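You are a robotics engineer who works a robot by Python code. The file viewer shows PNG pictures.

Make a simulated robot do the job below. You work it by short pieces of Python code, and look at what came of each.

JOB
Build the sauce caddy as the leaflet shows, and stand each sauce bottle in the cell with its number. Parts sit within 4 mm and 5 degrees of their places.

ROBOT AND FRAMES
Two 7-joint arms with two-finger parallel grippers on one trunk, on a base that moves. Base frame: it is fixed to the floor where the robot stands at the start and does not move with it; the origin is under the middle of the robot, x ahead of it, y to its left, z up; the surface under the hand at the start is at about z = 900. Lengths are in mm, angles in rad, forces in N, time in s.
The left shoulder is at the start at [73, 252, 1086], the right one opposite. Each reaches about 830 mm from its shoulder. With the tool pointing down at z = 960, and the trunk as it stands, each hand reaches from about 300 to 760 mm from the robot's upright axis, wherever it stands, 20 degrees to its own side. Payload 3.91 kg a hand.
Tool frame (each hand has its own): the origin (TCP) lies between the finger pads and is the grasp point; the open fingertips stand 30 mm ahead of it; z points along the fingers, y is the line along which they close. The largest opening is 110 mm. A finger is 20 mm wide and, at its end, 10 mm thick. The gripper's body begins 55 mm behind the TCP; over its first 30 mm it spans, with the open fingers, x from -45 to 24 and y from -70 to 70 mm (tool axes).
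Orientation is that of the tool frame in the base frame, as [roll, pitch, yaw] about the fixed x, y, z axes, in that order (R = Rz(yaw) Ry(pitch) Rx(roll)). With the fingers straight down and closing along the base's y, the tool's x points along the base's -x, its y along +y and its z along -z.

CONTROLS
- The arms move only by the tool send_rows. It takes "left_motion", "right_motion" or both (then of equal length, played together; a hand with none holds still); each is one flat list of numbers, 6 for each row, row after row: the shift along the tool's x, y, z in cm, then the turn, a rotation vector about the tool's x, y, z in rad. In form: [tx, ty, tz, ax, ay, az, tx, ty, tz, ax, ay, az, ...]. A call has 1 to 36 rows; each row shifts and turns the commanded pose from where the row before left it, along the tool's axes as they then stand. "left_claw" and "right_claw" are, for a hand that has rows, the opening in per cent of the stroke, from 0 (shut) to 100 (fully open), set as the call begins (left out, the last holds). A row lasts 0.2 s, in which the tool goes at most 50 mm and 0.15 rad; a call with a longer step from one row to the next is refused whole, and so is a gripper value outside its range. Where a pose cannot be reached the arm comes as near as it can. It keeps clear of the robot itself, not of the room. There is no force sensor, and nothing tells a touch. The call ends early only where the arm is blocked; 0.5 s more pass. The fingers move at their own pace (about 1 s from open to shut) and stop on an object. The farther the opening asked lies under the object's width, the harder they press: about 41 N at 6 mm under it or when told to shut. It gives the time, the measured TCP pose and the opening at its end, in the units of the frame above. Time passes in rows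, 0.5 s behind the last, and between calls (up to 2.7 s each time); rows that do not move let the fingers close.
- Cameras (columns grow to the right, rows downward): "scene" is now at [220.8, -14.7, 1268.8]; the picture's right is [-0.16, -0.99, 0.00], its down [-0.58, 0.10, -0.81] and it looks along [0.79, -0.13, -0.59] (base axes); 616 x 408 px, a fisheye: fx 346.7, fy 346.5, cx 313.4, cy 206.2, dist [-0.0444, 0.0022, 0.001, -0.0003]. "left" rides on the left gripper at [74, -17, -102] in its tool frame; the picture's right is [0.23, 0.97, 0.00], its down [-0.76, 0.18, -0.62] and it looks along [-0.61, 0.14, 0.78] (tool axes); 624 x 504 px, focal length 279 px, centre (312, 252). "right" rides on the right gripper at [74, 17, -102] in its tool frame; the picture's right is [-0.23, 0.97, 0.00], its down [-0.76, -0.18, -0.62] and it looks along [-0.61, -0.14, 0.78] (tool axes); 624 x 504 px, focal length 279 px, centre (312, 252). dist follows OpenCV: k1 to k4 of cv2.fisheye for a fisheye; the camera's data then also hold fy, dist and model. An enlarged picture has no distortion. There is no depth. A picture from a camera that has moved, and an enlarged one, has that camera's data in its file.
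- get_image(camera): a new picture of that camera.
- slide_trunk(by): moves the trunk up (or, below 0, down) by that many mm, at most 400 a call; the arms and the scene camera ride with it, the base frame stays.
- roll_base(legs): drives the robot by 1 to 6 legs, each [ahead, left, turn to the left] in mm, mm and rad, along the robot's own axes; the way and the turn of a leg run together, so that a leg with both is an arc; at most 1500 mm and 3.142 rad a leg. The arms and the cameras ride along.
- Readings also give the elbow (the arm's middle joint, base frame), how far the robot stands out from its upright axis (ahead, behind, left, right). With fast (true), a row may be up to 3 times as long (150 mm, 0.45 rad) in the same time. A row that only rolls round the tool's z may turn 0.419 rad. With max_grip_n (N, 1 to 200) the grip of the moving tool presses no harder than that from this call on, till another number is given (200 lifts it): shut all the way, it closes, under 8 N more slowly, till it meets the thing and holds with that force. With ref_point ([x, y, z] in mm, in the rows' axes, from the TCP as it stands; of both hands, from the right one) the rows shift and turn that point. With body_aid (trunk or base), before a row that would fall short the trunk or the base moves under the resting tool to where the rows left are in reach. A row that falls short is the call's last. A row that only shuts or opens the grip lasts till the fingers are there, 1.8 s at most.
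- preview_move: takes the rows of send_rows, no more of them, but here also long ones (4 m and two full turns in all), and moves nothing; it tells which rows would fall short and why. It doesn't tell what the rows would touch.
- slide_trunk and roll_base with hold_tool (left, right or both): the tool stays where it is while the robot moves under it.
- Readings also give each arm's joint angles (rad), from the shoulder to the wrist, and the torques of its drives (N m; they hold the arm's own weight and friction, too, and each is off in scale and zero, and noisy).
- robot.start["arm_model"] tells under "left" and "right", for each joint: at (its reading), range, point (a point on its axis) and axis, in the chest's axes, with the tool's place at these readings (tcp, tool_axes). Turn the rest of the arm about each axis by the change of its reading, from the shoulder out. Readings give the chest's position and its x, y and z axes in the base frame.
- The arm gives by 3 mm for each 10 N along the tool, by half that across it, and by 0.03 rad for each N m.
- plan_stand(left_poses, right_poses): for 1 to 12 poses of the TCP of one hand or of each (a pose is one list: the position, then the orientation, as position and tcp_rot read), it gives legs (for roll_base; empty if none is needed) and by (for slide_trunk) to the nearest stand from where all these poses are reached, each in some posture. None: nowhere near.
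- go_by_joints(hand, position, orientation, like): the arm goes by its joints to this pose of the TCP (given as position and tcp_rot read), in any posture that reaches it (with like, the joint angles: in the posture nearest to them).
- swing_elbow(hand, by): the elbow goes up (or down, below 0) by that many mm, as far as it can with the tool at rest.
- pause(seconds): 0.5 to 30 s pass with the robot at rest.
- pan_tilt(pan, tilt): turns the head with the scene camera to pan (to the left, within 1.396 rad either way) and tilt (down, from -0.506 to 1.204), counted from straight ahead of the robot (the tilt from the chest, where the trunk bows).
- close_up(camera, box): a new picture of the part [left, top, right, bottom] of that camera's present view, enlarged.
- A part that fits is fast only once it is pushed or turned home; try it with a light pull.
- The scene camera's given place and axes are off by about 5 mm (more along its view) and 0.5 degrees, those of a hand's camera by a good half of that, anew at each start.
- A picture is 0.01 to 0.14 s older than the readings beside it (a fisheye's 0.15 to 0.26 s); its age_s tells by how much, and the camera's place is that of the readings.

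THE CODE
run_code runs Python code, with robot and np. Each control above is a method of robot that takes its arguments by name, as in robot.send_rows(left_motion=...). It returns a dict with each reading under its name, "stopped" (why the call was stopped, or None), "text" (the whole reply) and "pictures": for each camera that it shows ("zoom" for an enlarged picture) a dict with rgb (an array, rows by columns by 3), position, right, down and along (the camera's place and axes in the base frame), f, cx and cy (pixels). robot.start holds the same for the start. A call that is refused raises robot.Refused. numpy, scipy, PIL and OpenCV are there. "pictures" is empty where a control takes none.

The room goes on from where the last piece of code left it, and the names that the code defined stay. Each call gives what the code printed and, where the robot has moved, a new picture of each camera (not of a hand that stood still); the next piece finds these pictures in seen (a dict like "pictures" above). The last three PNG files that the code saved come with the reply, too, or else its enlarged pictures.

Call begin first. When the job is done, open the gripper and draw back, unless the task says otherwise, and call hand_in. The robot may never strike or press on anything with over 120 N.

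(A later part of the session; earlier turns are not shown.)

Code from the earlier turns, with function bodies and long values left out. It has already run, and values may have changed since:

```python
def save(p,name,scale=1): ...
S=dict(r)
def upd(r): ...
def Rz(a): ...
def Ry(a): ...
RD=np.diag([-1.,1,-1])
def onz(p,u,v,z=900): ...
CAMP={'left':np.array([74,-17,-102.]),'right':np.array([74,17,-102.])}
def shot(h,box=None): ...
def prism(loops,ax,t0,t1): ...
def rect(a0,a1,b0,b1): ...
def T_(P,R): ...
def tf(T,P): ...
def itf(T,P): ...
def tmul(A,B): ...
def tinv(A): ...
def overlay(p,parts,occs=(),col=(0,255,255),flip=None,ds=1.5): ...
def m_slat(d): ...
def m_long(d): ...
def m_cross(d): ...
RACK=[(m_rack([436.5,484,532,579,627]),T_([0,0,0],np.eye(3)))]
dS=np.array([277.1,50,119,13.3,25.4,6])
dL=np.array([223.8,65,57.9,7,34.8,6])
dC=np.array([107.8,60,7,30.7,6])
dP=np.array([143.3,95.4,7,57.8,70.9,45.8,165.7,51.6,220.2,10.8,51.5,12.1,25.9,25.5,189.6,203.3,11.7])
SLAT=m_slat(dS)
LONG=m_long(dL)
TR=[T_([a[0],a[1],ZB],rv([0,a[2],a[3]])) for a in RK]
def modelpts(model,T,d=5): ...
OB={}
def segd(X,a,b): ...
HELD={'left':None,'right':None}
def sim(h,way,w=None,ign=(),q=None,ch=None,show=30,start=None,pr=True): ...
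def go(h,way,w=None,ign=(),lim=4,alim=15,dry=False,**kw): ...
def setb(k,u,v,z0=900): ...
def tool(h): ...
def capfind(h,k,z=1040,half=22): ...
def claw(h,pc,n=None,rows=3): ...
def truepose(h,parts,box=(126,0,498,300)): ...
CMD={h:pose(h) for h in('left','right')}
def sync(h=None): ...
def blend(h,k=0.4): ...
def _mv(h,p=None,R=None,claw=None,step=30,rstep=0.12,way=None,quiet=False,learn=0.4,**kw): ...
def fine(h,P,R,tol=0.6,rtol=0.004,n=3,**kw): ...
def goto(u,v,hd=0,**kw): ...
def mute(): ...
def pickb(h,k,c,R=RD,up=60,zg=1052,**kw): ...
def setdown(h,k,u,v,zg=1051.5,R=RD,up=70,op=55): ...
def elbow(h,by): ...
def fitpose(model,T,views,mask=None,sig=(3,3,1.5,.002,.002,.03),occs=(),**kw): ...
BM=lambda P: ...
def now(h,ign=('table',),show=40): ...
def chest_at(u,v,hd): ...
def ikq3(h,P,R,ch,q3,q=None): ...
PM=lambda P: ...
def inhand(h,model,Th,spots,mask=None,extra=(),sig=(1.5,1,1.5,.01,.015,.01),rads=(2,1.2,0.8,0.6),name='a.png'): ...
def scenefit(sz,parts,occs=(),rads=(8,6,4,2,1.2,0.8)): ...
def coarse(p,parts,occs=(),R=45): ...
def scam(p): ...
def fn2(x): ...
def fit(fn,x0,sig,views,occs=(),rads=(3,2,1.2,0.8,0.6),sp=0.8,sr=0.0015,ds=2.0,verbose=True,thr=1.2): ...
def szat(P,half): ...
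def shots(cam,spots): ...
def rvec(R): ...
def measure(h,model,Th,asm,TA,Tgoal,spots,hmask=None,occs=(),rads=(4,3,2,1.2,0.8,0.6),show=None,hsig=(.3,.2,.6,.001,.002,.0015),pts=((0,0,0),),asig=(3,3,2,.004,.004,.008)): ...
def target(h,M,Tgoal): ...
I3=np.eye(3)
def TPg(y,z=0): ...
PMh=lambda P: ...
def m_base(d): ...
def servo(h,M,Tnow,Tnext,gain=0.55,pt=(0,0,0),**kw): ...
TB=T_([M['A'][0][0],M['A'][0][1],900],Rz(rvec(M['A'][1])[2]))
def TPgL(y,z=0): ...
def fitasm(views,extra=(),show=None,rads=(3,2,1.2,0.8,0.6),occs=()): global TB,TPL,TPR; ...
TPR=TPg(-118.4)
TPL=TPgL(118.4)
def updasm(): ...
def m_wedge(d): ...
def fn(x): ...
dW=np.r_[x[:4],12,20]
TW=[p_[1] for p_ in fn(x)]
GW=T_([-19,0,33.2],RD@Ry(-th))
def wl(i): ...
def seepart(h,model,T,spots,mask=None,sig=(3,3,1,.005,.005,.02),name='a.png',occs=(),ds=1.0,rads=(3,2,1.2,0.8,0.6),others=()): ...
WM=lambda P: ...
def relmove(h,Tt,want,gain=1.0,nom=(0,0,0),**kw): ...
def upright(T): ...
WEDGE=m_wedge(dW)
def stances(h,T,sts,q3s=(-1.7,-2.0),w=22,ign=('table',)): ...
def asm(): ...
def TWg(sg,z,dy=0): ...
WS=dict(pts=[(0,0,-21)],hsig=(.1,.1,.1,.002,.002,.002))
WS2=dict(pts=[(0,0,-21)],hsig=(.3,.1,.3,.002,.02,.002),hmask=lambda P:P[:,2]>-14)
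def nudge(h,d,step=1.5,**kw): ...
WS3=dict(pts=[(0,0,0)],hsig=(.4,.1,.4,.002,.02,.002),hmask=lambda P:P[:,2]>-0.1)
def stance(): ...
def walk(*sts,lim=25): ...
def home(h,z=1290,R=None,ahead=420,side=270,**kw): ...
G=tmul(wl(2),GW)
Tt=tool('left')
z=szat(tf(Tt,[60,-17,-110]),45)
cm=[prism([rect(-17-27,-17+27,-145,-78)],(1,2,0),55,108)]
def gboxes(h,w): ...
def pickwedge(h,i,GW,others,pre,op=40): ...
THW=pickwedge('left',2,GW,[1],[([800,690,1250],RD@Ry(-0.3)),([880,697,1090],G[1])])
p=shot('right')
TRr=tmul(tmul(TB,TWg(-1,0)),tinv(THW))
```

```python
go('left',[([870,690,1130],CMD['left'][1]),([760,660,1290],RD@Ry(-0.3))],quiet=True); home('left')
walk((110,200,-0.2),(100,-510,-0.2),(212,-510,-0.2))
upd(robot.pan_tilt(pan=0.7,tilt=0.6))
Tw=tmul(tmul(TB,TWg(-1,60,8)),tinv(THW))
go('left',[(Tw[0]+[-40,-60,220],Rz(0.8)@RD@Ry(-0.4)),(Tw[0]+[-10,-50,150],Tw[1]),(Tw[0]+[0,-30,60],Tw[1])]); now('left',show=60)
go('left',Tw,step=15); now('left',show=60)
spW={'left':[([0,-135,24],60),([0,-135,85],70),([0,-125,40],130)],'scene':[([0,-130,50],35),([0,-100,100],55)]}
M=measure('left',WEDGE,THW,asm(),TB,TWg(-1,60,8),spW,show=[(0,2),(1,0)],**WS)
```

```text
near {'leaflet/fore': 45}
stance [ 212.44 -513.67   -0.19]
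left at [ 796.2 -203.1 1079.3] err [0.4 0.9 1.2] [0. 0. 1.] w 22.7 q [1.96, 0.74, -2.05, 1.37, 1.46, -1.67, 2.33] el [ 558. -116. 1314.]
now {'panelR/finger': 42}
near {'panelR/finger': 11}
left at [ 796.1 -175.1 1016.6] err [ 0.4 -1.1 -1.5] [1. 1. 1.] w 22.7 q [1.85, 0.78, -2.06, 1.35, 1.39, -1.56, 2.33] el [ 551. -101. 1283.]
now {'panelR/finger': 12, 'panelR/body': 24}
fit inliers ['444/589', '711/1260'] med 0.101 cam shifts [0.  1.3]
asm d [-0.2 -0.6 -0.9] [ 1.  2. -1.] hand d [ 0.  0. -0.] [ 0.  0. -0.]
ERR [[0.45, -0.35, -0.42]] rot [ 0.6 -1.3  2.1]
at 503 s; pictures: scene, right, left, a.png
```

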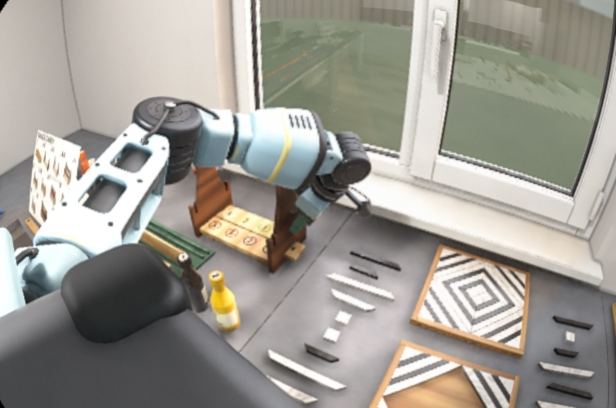

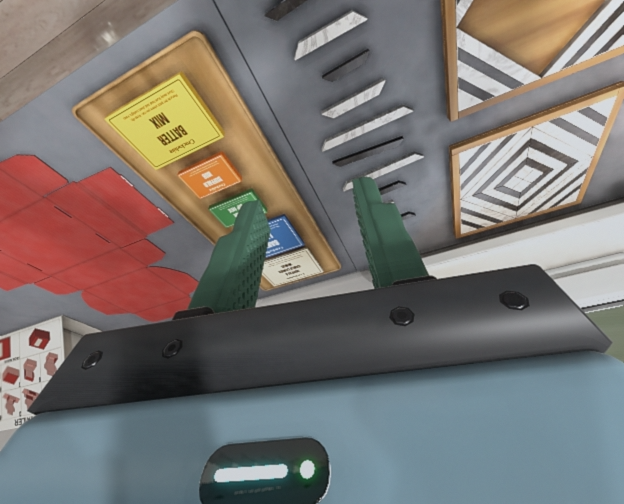

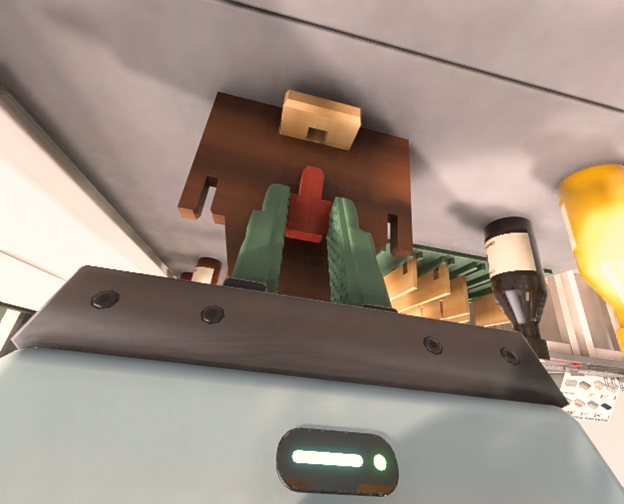

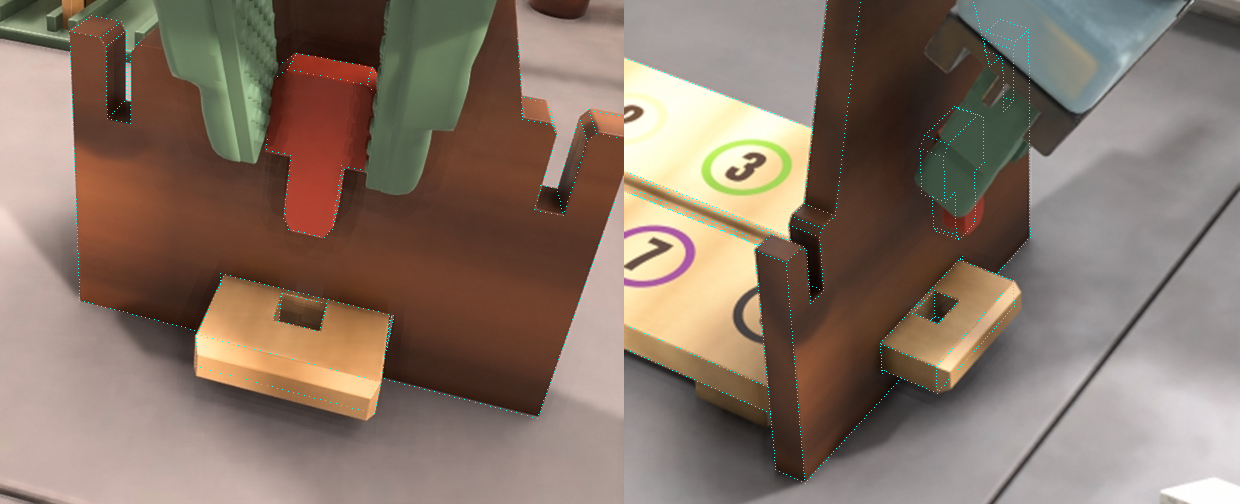

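```python
servo('left',M,TWg(-1,60,8),TWg(-1,30,2.5),pt=(0,0,-21),step=6,gain=0.6)
spW={'left':[([0,-135,35],70),([0,-125,45],150)],'scene':[([0,-132,38],18),([0,-100,70],50)]}
M=measure('left',WEDGE,THW,asm(),TB,TWg(-1,30,2.5),spW,show=[(0,0),(1,0)],pts=[(0,0,-21)],hsig=(1,.3,1,.005,.02,.005))
print(tinv(M['Th'])[0])
```

```text
left at [ 795.6 -168.3  988.1] err [-0.1  0.4  0.4] [ 1. -1.  3.] w 22.7 q [1.82, 0.78, -2.09, 1.33, 1.38, -1.49, 2.34] el [ 554. -107. 1270.]
fit inliers ['389/515', '592/1056'] med 0.104 cam shifts [0.  1.6]
asm d [-0.4 -0.7 -0.1] [-1.  1. -1.] hand d [ 0.4 -0.  -0.9] [1. 6. 0.]
ERR [[0.2, -0.11, 0.54]] rot [-4.8 -1.6  1.8]
[-19.82  -0.31  33.53]
at 505 s; pictures: scene, left, a.png
```

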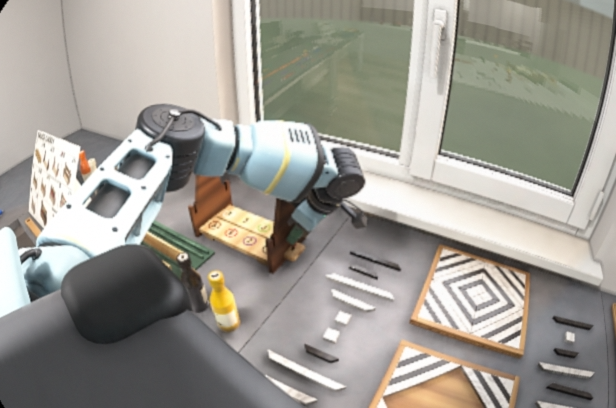

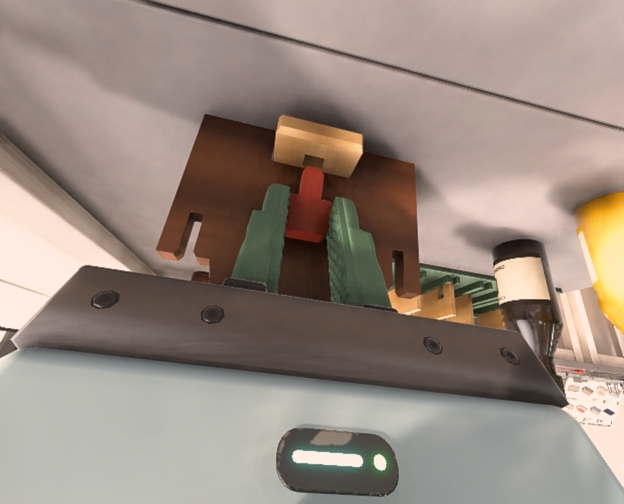

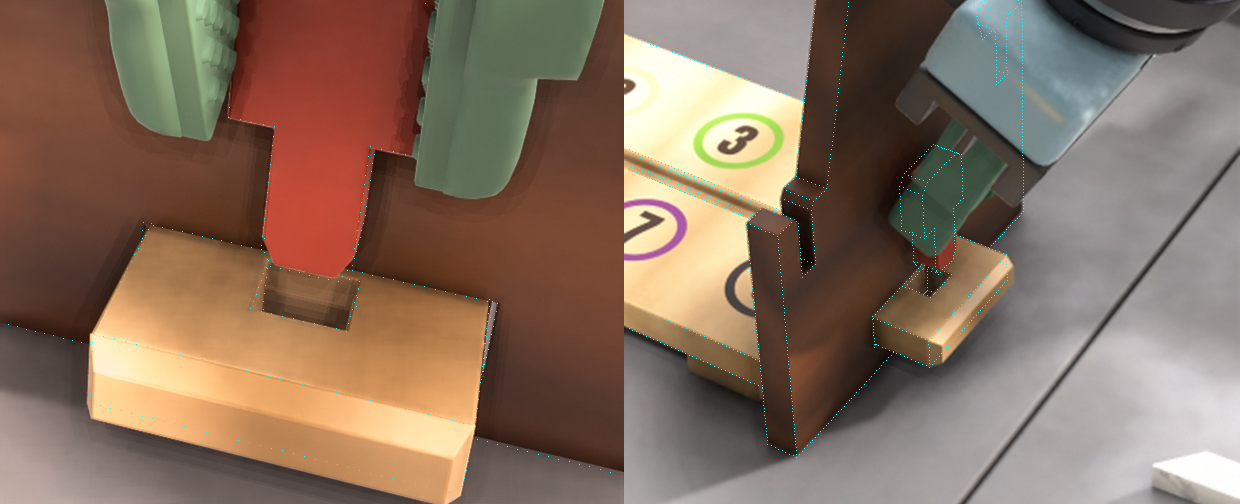

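```python
THW=M['Th']
servo('left',M,TWg(-1,30,2.5),TWg(-1,23.5,-0.2),pt=(0,0,-21),step=2,gain=0.6)
M=measure('left',WEDGE,THW,asm(),TB,TWg(-1,23.5,-0.2),spW,**WS)
e=tf(M['rel'],[0,0,-21])-tf(TWg(-1,23.5,-0.2),[0,0,-21])
if np.abs(e[:2]).max()>0.45:
    servo('left',M,TWg(-1,23.5,-0.2),TWg(-1,23,-0.2),pt=(0,0,-21),step=2,gain=0.7)
    M=measure('left',WEDGE,THW,asm(),TB,TWg(-1,23.5,-0.2),spW,**WS)
servo('left',M,TWg(-1,23.5,-0.2),TWg(-1,17.5,-0.3),pt=(0,0,-21),step=1.2,gain=0.5)
M=measure('left',WEDGE,THW,asm(),TB,TWg(-1,17.5,0),spW,show=[(0,0),(1,0)],**WS2)
```

```text
left at [ 794.9 -165.8  981.3] err [-0.7  0.4  0.5] [-1. -3.  3.] w 22.7 q [1.8, 0.78, -2.09, 1.33, 1.38, -1.48, 2.34] el [ 555. -105. 1267.]
fit inliers ['358/474', '559/1015'] med 0.102 cam shifts [0.  2.7]
asm d [ 0.4 -0.1 -0.3] [-0.  1. -1.] hand d [ 0. -0. -0.] [0. 0. 0.]
ERR [[-1.05, -0.84, 0.49]] rot [-4.2 -2.1  1.5]
left at [ 795.9 -165.6  980.1] err [-0.4  0.2  0.2] [-5. -3.  4.] w 22.7 q [1.8, 0.78, -2.09, 1.32, 1.38, -1.48, 2.34] el [ 556. -102. 1269.]
fit inliers ['371/476', '571/1013'] med 0.106 cam shifts [0.  2.4]
asm d [ 0.5 -0.3 -0.5] [-0.  2. -2.] hand d [ 0. -0. -0.] [ 0. -0.  0.]
ERR [[-0.18, -0.51, -0.42]] rot [-5.1 -1.7  2.2]
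left at [ 796.3 -165.6  976.4] err [-0.2 -0.1  2.3] [ 4. -3.  5.] w 22.7 q [1.79, 0.77, -2.09, 1.31, 1.37, -1.48, 2.34] el [ 556. -106. 1264.]
fit inliers ['340/431', '548/982'] med 0.1 cam shifts [0.  2.5]
asm d [ 0.1 -0.2 -1.1] [ 0.  2. -2.] hand d [ 0.  0. -0.] [ 0. -1.  0.]
ERR [[0.54, 0.24, 2.66]] rot [ 6.7 -0.5  2.4]
at 508 s; pictures: scene, left, m.png, a.png
```

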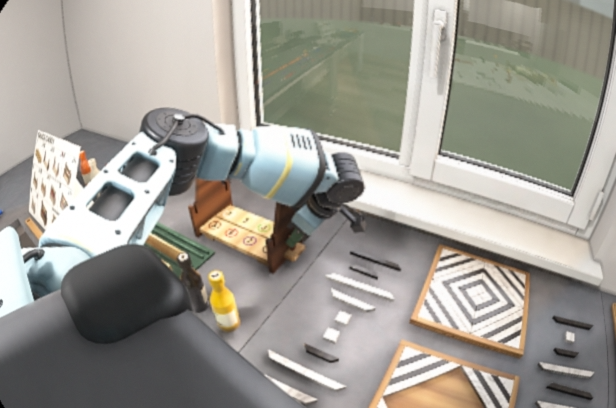

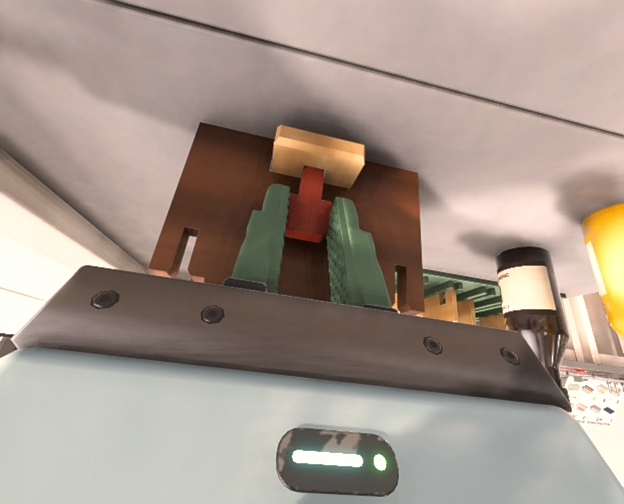

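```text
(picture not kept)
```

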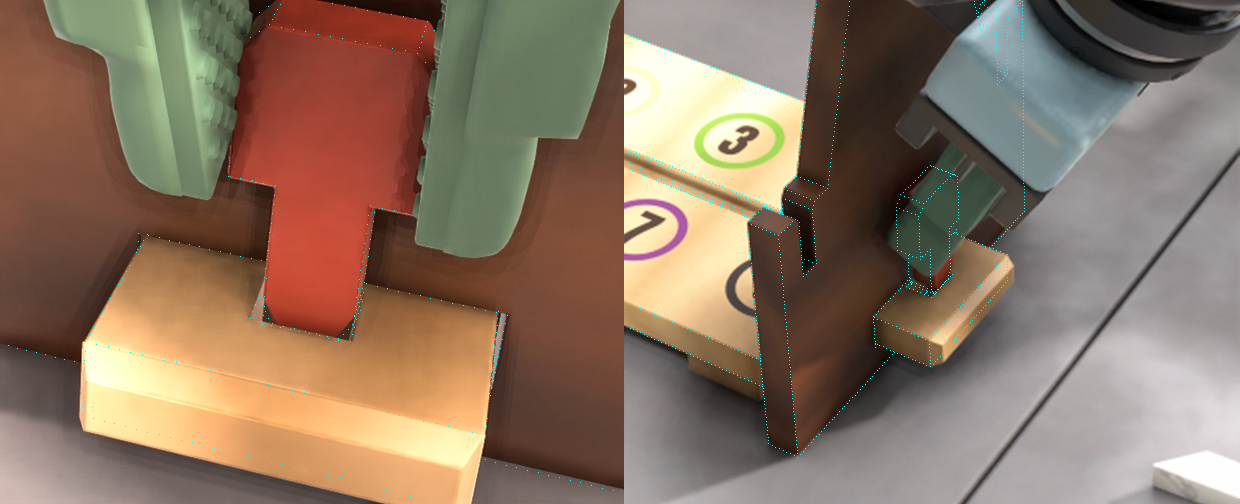

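```python
a=shots('left',[(tf(TB,[0,-132,24]),26)])[0]; b=shots('scene',[(tf(TB,[0,-131,26]),9)])[0]
save(np.hstack([a['rgb'][::-1,::-1],b['rgb'][56:560]]),'a.png'); print(S['left_joint torques'])
```

```text
[14.22, -0.13, 4.85, -0.51, 0.16, -0.04, 0.15]
at 508 s; pictures: a.png
```

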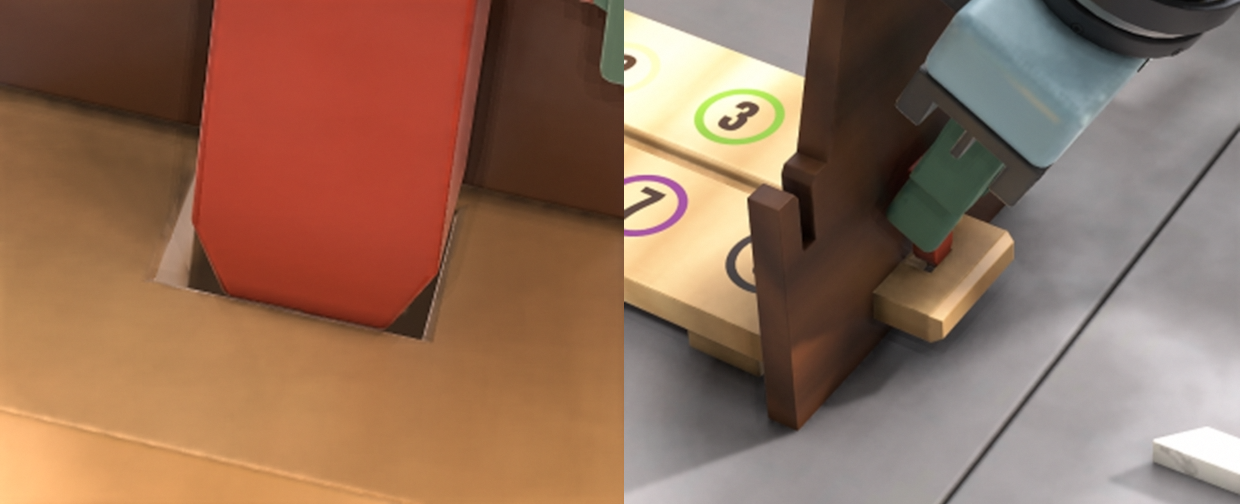

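```python
nudge('left',[0,0,4.5]); nudge('left',[-0.6,0.3,0])
M=measure('left',WEDGE,THW,asm(),TB,TWg(-1,21.5,0),spW,**WS2)
nudge('left',[0,0,-5],step=1.2)
M=measure('left',WEDGE,THW,asm(),TB,TWg(-1,17,0),spW,show=[(0,0)],**WS2)
```

```text
left at [ 796.2 -165.3  979.9] err [-0.3  0.2  1.3] [1. 0. 5.] w 22.7 q [1.79, 0.78, -2.09, 1.31, 1.37, -1.49, 2.33] el [ 556. -106. 1266.]
left at [ 795.7 -165.4  979.1] err [-0.2 -0.2  0.5] [ 0. -1.  5.] w 22.7 q [1.8, 0.78, -2.09, 1.32, 1.37, -1.49, 2.34] el [ 556. -106. 1266.]
fit inliers ['342/439', '556/976'] med 0.099 cam shifts [0.  2.7]
asm d [ 0.6 -0.5 -0.9] [-1.  1. -1.] hand d [ 0. -0. -0.] [0. 6. 0.]
ERR [[-0.72, 0.13, 0.91]] rot [-2.5  1.9  1.5]
left at [ 795.6 -166.3  977.5] err [-0.3 -1.1  3.9] [ 5. -2.  6.] w 22.7 q [1.79, 0.77, -2.09, 1.31, 1.37, -1.49, 2.34] el [ 558. -108. 1263.]
fit inliers ['327/422', '540/980'] med 0.097 cam shifts [0.  2.3]
asm d [ 0.1 -0.5 -0. ] [-0.  1. -2.] hand d [ 0. -0. -0.] [0. 1. 0.]
ERR [[-0.35, -0.25, 3.18]] rot [6.9 0.9 3. ]
at 512 s; pictures: scene, m.png, a.png
```

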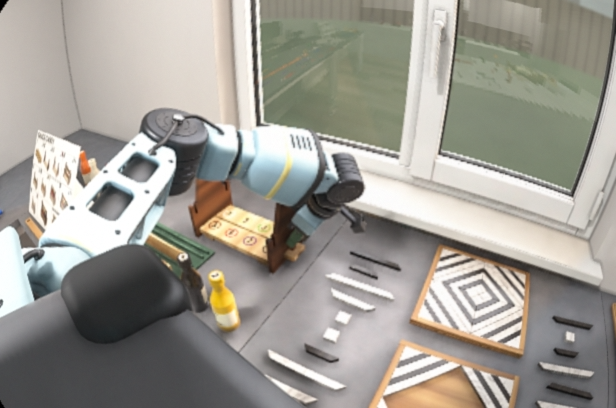

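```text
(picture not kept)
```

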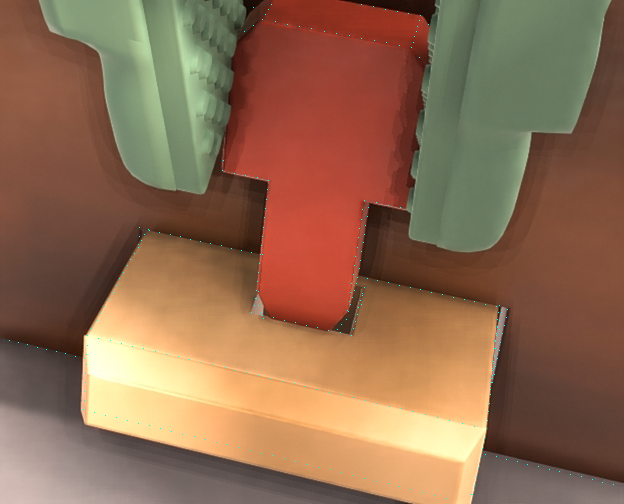

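```python
nudge('left',[0,0,5]); nudge('left',[0.3,1.0,0])
M=measure('left',WEDGE,THW,asm(),TB,TWg(-1,21.5,0),spW,**WS2)
nudge('left',[0,0,-5],step=1.2)
M=measure('left',WEDGE,THW,asm(),TB,TWg(-1,17,0),spW,show=[(0,0)],**WS2)
```

```text
left at [ 794.7 -164.7  978.7] err [-1.2  0.5  0.1] [-0. -0.  5.] w 22.7 q [1.79, 0.78, -2.09, 1.32, 1.37, -1.49, 2.34] el [ 555. -102. 1266.]
left at [ 796.  -165.   979.1] err [-0.2 -0.8  0.5] [-1.  1.  5.] w 22.7 q [1.79, 0.78, -2.09, 1.31, 1.37, -1.49, 2.33] el [ 556. -104. 1267.]
fit inliers ['346/437', '562/977'] med 0.1 cam shifts [0.  1.9]
asm d [ 0.2 -1.  -0.4] [-0.  2. -2.] hand d [ 0. -0. -0.] [0. 6. 0.]
ERR [[-0.09, 0.87, 0.42]] rot [-4.2  2.7  2.6]
left at [ 795.3 -164.1  974. ] err [-0.9  0.1  0.4] [0. 1. 5.] w 22.7 q [1.78, 0.77, -2.09, 1.31, 1.36, -1.48, 2.33] el [ 561. -109. 1262.]
fit inliers ['328/420', '549/969'] med 0.091 cam shifts [0.  2.3]
asm d [-0.3  0.1 -0.9] [ 0.  2. -1.] hand d [ 0.  0. -0.] [-0. -1.  0.]
ERR [[-0.31, 1.19, 0.46]] rot [3.6 2.6 1.6]
at 515 s; pictures: scene, m.png, a.png
```

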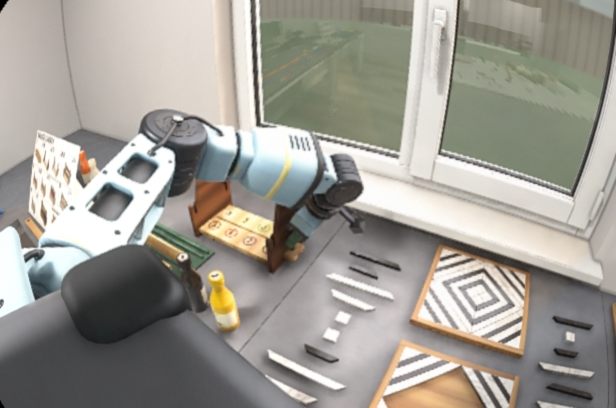

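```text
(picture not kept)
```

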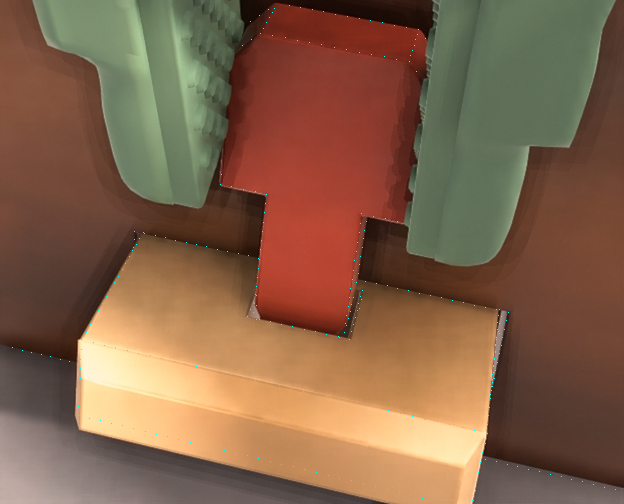

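```python
nudge('left',[0,0,-12],step=2)
M=measure('left',WEDGE,THW,asm(),TB,TWg(-1,5,0),spW,**WS3)
z=M['rel'][0][2]-24.2; assert z<7
nudge('left',[0,0,-z-2.5],step=1.2)
M=measure('left',WEDGE,THW,asm(),TB,TWg(-1,0,0),spW,**WS3)
claw('left',27); claw('left',42)
P,R=CMD['left']; _mv('left',P-45*R[:,2],R,step=8)
g=shots('left',[(tf(TB,[0,-130,30]),60),(tf(TB,[0,-120,50]),150)]); gs=shots('scene',[(tf(TB,[0,-125,40]),30),(tf(TB,[0,0,80]),60)])
WR=(WEDGE,TWg(-1,0),WM); vw,ps=fitasm([g,gs],extra=[WR],show=[(0,0),(1,0)])
def fn(x): return [ps[0],ps[1],(m_wedge(np.r_[x[:4],12,20.5]),tmul(TB,(TWg(-1,0)[0]+x[4:7],TWg(-1,0)[1])),WM)]
x,sd,_=fit(fn,np.r_[dW[:4],0,0,0],[.5,.5,.3,.3,.5,.5,.5],[vw[0][:1],vw[1][:1]],rads=(1.2,.8,.6,.4),ds=0.8); print(x,sd)
```

```text
left at [ 795.7 -163.7  962.7] err [-0.4  0.5  1.1] [-0.  1.  5.] w 22.7 q [1.77, 0.76, -2.11, 1.29, 1.37, -1.45, 2.34] el [ 559. -111. 1259.]
fit inliers ['232/317', '504/909'] med 0.092 cam shifts [0. 2.]
asm d [-0.3  0.3 -0.2] [-0.  1. -1.] hand d [ 0.1 -0.  -0. ] [-0. -2.  0.]
ERR [[0.14, 1.36, 0.43]] rot [4.4 3.4 0.7]
left at [ 795.3 -163.9  956. ] err [-0.9  0.3  2.3] [ 8. -0.  6.] w 22.7 q [1.75, 0.75, -2.11, 1.28, 1.37, -1.44, 2.35] el [ 558. -114. 1255.]
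fit inliers ['187/253', '502/909'] med 0.085 cam shifts [0.  1.6]
asm d [-0.3  0.5 -0.6] [0. 1. 1.] hand d [ 0.1 -0.   0. ] [ 0. -4.  0.]
ERR [[-0.54, 1.28, -0.66]] rot [13.4  2.8  0.8]
left width 30.1
left width 46.0
left at [ 795.5 -186.5  994.3] err [-0.6 -0.5  1.2] [ 1. -2.  1.] w 46.1 q [1.82, 0.75, -2.07, 1.34, 1.38, -1.53, 2.36] el [ 558. -112. 1274.]
fit inliers ['284/412', '1015/2011'] med 0.121 cam shifts [0.2 0.8]
base [796.8 -16.7 899.9] [ 0.3 -0.3  7.2]
R mortise [  -0.15 -118.08   17.86] notches [ -57.93 -117.97   93.88] [  57.67 -118.04   93.85] slot [  -0.11 -117.91  195.46]
L mortise [  0.25 118.65  18.32] notches [ 58.08 118.62  94.29] [-57.52 118.84  94.34] slot [  0.33 118.83 195.92]
fit inliers ['245/278', '443/851'] med 0.081 cam shifts [0.4 0.8]
[23.8  21.53  3.17  8.7  -0.46 -0.02  0.19] [0.12 0.16 0.15 0.14 0.08 0.13 0.16]
at 523 s; pictures: scene, left, m.png, a.png
```

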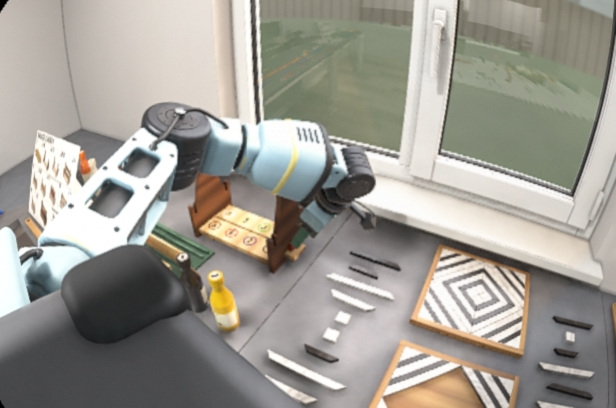

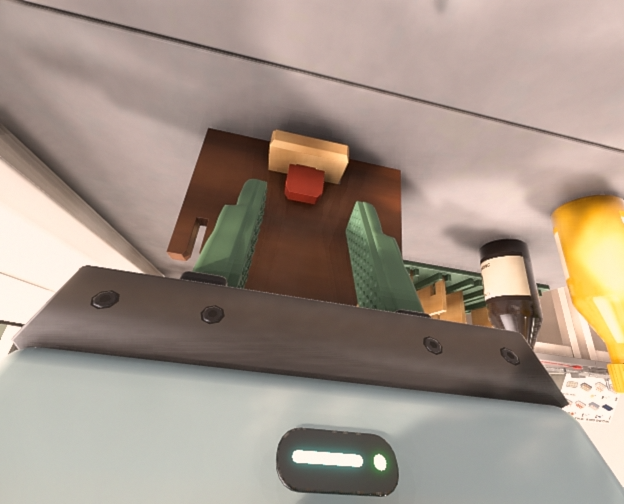

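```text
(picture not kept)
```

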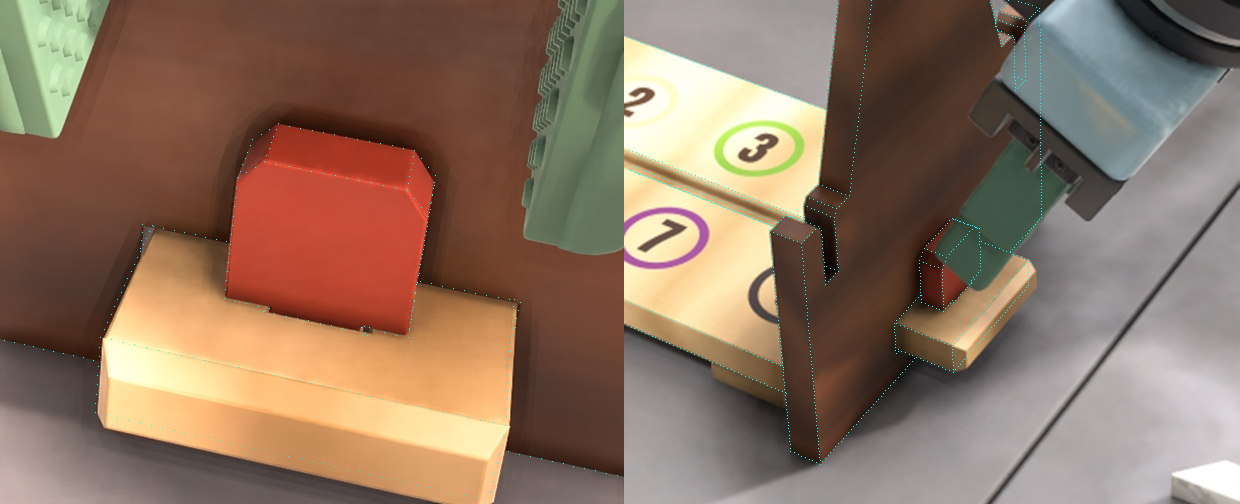

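```python
dW[:4]=[23.8,21.6,3.15,8.8]; dW[5]=20.6; WEDGE=m_wedge(dW)
OB['wR']=modelpts([prism([rect(-12,12,0,22)],(1,2,0),-4.5,4.5)],tmul(TB,TWg(-1,0))); updasm()
P,R=CMD['left']; go('left',[(P+[0,-30,90],R),(P+[-30,-30,230],R)],quiet=True); home('left')
walk((100,-510,0.0),(100,80,0.0),(228,80,0.0))
upd(robot.pan_tilt(pan=-0.1,tilt=0.7))
go('right',([720,-60,1200],RD@Ry(-0.05)),claw=100)
go('left',([700,220,1270],Rz(-0.5)@RD@Ry(-0.05)),claw=100)
def fullviews(hs=('right','left')):
    vs=[shots(h,[(tf(TB,[0,-118,80]),75),(tf(TB,[0,118,80]),75),(tf(TB,[0,0,24]),75)]) for h in hs]
    return vs+[shots('scene',[(tf(TB,[0,-110,90]),48),(tf(TB,[0,110,90]),48),(tf(TB,[0,0,30]),45)])]
vw,ps=fitasm(fullviews(),show=[(0,0),(2,1)]); updasm()
```

```text
stance [226.36  81.8   -0.01]
right at [ 720.5  -57.8 1202.2] err [0.5 2.2 2.2] [-4. -1.  3.] w 109.6 q [1.96, 0.48, -1.55, 1.5, -1.4, 1.7, -2.12] el [ 527. -302. 1336.]
left at [ 700.6  219.5 1270.9] err [ 0.6 -0.5  0.9] [-2.  2. -2.] w 110.0 q [2.16, 0.5, -1.66, 1.49, 1.96, -1.7, 0.5] el [ 512.  463. 1397.]
fit inliers ['934/1221', '1151/1589', '933/1575'] med 0.132 cam shifts [0.4 0.6 0.9]
base [796.8 -14.6 900. ] [-0.2 -0.7  7.5]
R mortise [  -0.28 -119.     17.81] notches [ -58.03 -118.8    93.86] [  57.57 -119.18   93.77] slot [  -0.15 -118.98  195.41]
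L mortise [  0.61 118.87  18.07] notches [ 58.46 118.21  94.02] [-57.13 119.29  94.11] slot [  0.74 118.59 195.67]
at 544 s; pictures: scene, right, left, a.png
```

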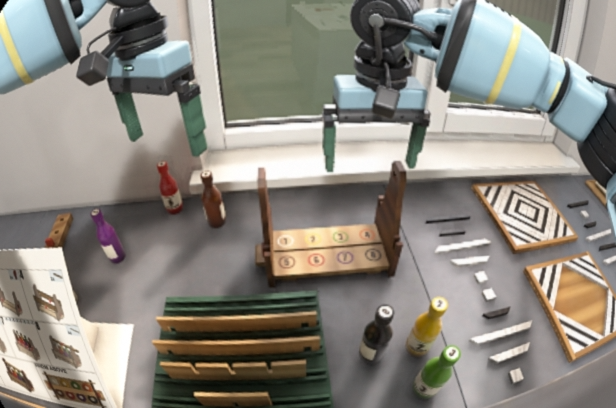

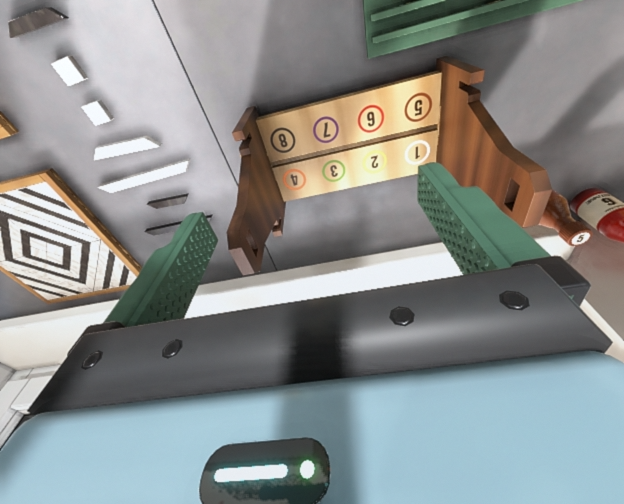

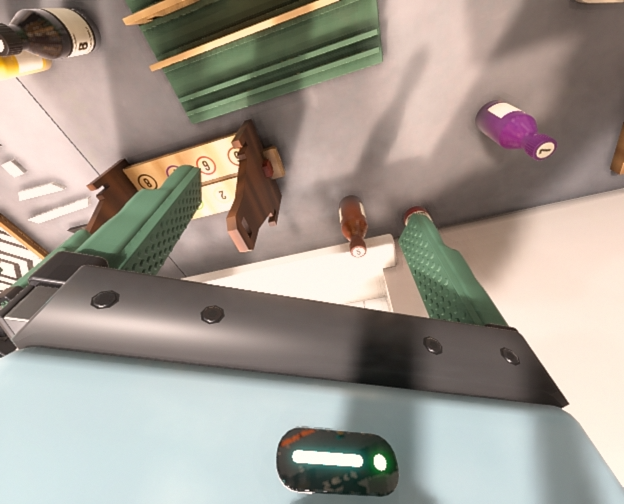

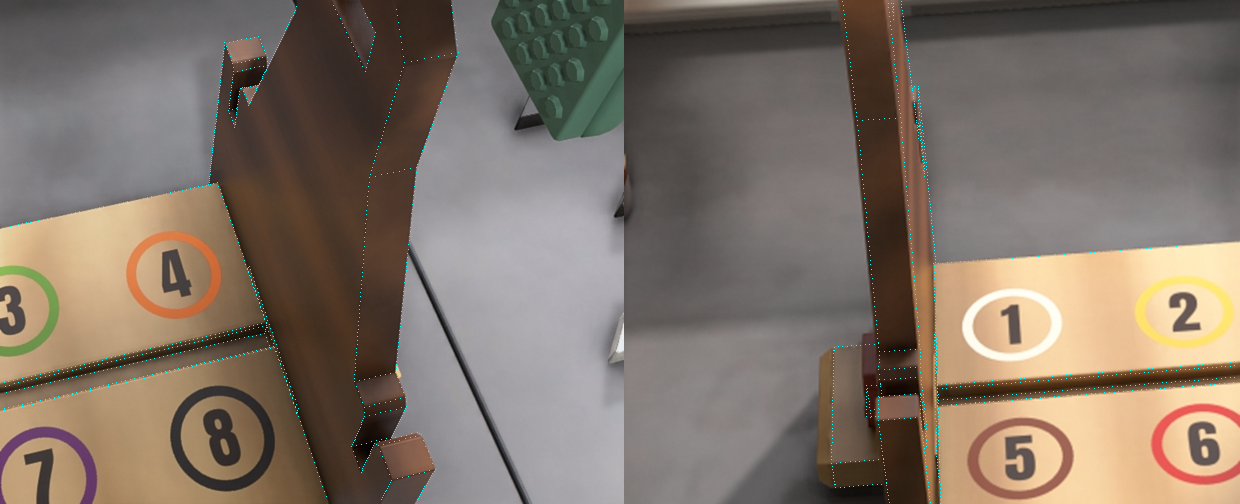

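```python
go('left',([600,400,1300],RD@Ry(-0.2)),quiet=True)
SM_=lambda P:P[:,2]>13
Rr=Rz(-np.pi/2)@RD
def pickflat(h,name,model,T,Grel,spots,others=(),op=28,via=(),up=55):
    G=tmul(upright(T),Grel)
    go(h,list(via)+[(G[0]+[0,0,75],G[1])],claw=op)
    Ts,Tt=seepart(h,model,T,spots,SM_,sig=(2,2,1,.002,.005,.005),occs=RACK,ds=2,others=others,name=None)
    G=tmul(upright(Ts),Grel); sim(h,[G],ign=(name,))
    relmove(h,Tt,(G[0]+[0,0,30],G[1]),0.7,(0,0,-45),step=12)
    Ts,Tt=seepart(h,model,Ts,spots,SM_,sig=(2,2,1,.002,.005,.005),occs=RACK,ds=2,others=others,name=None)
    G=tmul(upright(Ts),Grel); relmove(h,Tt,G,0.6,(0,0,-30),step=8)
    Ts,Tt=seepart(h,model,Ts,spots,SM_,sig=(2,2,1,.002,.005,.005),occs=RACK,ds=2,others=others,name=None)
    print('grasp err',tmul(tinv(upright(Ts)),Tt)[0]-Grel[0])
    claw(h,0,41); Th=tmul(tinv(Tt),Ts); del OB[name]
    _mv(h,CMD[h][0]+[0,0,20],step=5,quiet=True); _mv(h,CMD[h][0]+[0,0,up-20],step=12)
    return Th
GS=T_([0,0,57],Rr)
THS=pickflat('right','slatB',SLAT,TR[0],GS,[([0,0,45],130),([0,-40,45],70)],others=[(SLAT,TR[1],SM_),(LONG,TR[2],SM_)],via=[([660,60,1200],Rz(-1)@RD)],up=90)
print(THS[0],rvec(THS[1]@Rr))
```

```text
right at [ 624.3  168.  1038.8] err [ 0.4  0.8 -0.5] [-1. -1. -2.] w 31.1 q [1.8, -0.05, -1.79, 1.44, -1.44, 1.37, -0.12] el [ 561. -127. 1291.]
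fit inliers ['198/240'] med 0.052 cam shifts [0.]
d [-0.86 -0.68 -0.52] [ 0.6  0.5 -0.8] sd [0.17 0.12 0.27]
sim right err 0.0 q [1.68, -0.07, -1.88, 1.4, -1.53, 1.26, -0.11] el [ 562. -122. 1245.] {'slatF/finger': 11, 'rack/finger': 16}
corr [-1.22 -1.44 -0.07]
right at [623.1 167.9 993.6] err [-0.1  1.4 -0.5] [-2. -2. -0.] w 31.1 q [1.72, -0.06, -1.84, 1.42, -1.5, 1.31, -0.11] el [ 564. -124. 1263.]
fit inliers ['74/103'] med 0.058 cam shifts [0.]
d [-0.59 -0.02  1.82] [0.2 2.7 1.4] sd [0.29 2.   0.44]
corr [-0.64 -1.38  2.03]
right at [623.4 165.5 963.1] err [ 0.6 -0.3 -2.2] [-3. -3.  2.] w 31.1 q [1.68, -0.07, -1.88, 1.4, -1.54, 1.27, -0.12] el [ 560. -123. 1246.]
fit inliers ['40/64'] med 0.11 cam shifts [0.]
d [ 1.41  0.01 -0.25] [0.  0.4 0.8] sd [0.32 2.   0.96]
grasp err [-0.47 -1.09 -2.25]
right width 4.8
right at [ 623.8  164.6 1054.4] err [ 1.  -0.7 -0.1] [ 3. -2. -0.] w 4.8 q [1.83, -0.03, -1.78, 1.47, -1.41, 1.37, -0.12] el [ 563. -132. 1296.]
[ 1.19  0.36 54.75] [0. 0. 0.]
at 557 s; pictures: scene, right, left, m.png
```

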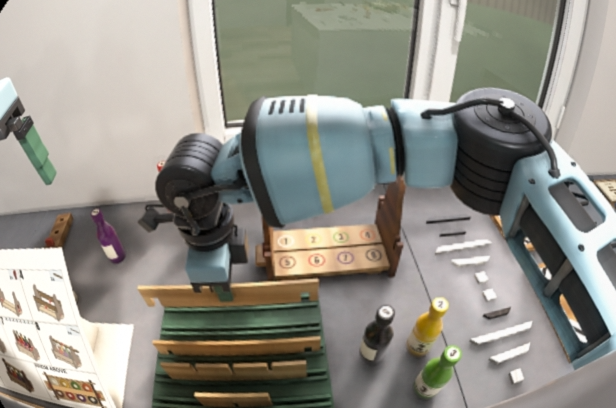

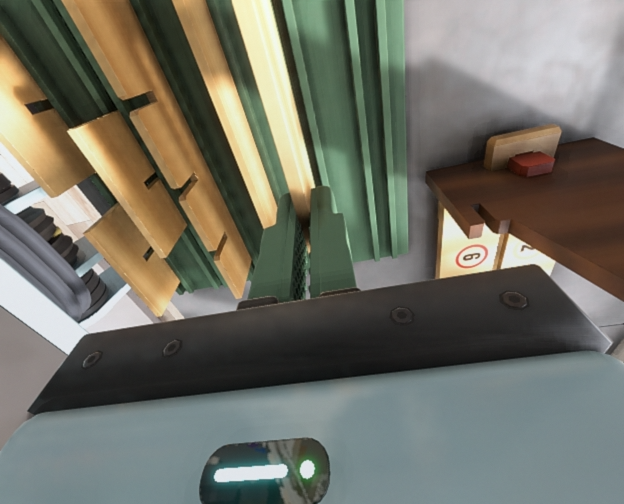

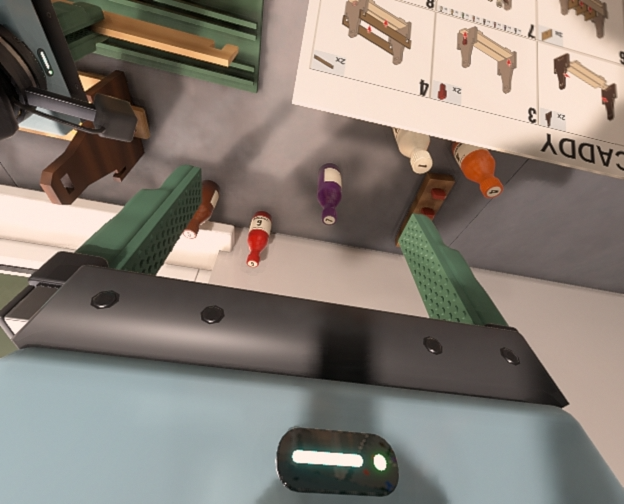

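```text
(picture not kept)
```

```python
RKP=[(m,T,SM_) for m,T in zip([SLAT,LONG],TR[1:3])]
Tsl=tmul(tool('right'),THS)
M=measure('right',SLAT,THS,RKP,T_([0,0,0],I3),Tsl,{'right':[(tf(Tsl,[0,30,45]),110)],'scene':[(tf(Tsl,[0,-110,25]),32),(tf(Tsl,[0,110,25]),32),([560,170,960],70)]},hsig=(2,.5,1.5,.005,.01,.005),occs=RACK,show=[(1,0),(1,1)],asig=(1,1,1,.002,.002,.002))
THS=M['Th']; print(THS[0],rvec(THS[1]@Rr)*1000)
HELD['right']=([-141,-4,5],[141,4,56])
go('right',([630,140,1215],Rr),quiet=True)
walk((228,200,0.4))
upd(robot.pan_tilt(pan=-0.75,tilt=0.65))
```

```text
fit inliers ['172/198', '758/909'] med 0.069 cam shifts [0.  0.8]
asm d [-0.6 -0.  -0.5] [ 0. -0. -1.] hand d [-0.2 -0.4  2.7] [-3. -8. -1.]
ERR [[0.45, 0.2, -2.38]] rot [-8.3 -3.1  1.8]
[ 0.57  0.16 57.47] [-2.17 -5.36 -0.53]
Traceback (most recent call last):
  File "code98", line 8, in <module>
    walk((228,200,0.4))
    ~~~~^^^^^^^^^^^^^^^
  File "code85", line 17, in walk
    if bad: raise RuntimeError('walk clearance %s'%bad)
            ^^^^^^^^^^^^^^^^^^^^^^^^^^^^^^^^^^^^^^^^^^^
RuntimeError: walk clearance {('right', 'leaflet', 'finger'): 9, ('right', 'leaflet', 'held'): 0}
at 559 s; pictures: scene, right, a.png
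```

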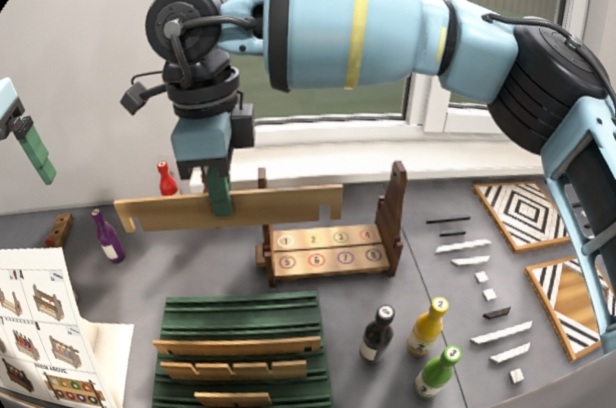

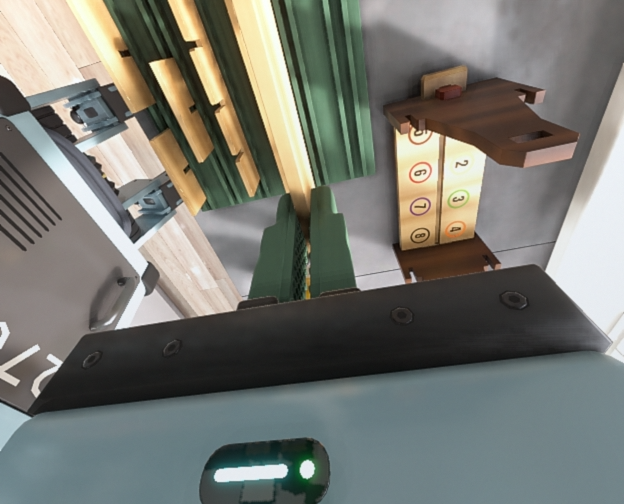

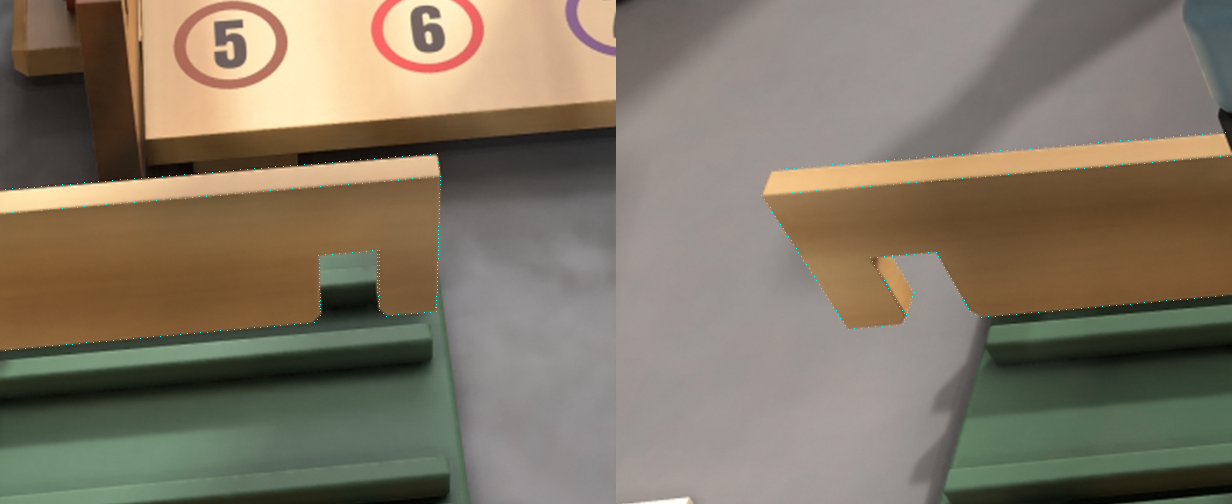

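```python
dS[[1,4]]-=0.8; dL[[1,4]]-=0.8; dC[[1,3]]-=0.8; SLAT=m_slat(dS);LONG=m_long(dL);CROSS=m_cross(dC)
TR=[(T[0]+[0,0,0.8],T[1]) for T in TR]; THS=(tf(THS,[0,0,0.8]),THS[1]); GS=T_([0,0,56.2],Rr)
go('right',([650,-260,1215],Rz(-0.4)@Rr),quiet=True)
walk((228,200,0.4))
upd(robot.pan_tilt(pan=-0.75,tilt=0.65))
def slatgoal(sg,dz=0):
    a=tf(TPL,[0,sg*57.8,dP[4]]); b=tf(TPR,[0,-sg*57.8,dP[4]]); c=(a+b)/2; d=a-b
    return T_(c+[0,0,dz-dS[4]],Rz(np.arctan2(-d[0],d[1])))
print(slatgoal(1)[0],rvec(slatgoal(1)[1]))
Tw=tmul(tmul(TB,slatgoal(1,62)),tinv(THS)); print(Tw[0])
go('right',[(Tw[0]+[0,0,150],Tw[1])],quiet=True); go('right',Tw,step=15); now('right')
def spS(sg): return {'right':[([sg*50,0,100],120),([sg*20,-100,40],70),([sg*30,0,24],90)],'scene':[([sg*58,-119,95],30),([sg*58,119,95],30),([0,0,60],70)]}
SH=dict(pts=[(0,119,0),(0,-119,0)],hsig=(1,.2,1,.002,.008,.002))
M=measure('right',SLAT,THS,asm(),TB,slatgoal(1,62),spS(1),show=[(1,0),(1,1)],**SH)
```

```text
stance [229.53 197.38   0.41]
[58.   -0.47 45.35] [ 0.  0. -0.]
[ 854.65  -15.46 1064.09]
near {'panelR/held': 11, 'panelL/held': 11}
right at [ 855.7  -14.5 1063.7] err [ 1.   0.9 -0.4] [ 2. -3.  2.] w 4.8 q [1.79, 1.05, -1.74, 1.42, -1.51, 1.49, -0.8] el [ 614. -211. 1274.]
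now {'panelL/held': 12, 'panelR/held': 12}
fit inliers ['318/496', '1933/2750'] med 0.107 cam shifts [0.  3.7]
asm d [-0.2 -1.9 -1. ] [-2. -3. -3.] hand d [-0.4  0.2 -0.8] [ 2. -2. -1.]
ERR [[1.0, 2.42, 1.46], [2.44, 2.42, 0.94]] rot [2.2 2.3 6.1]
at 572 s; pictures: scene, right, left, a.png
```

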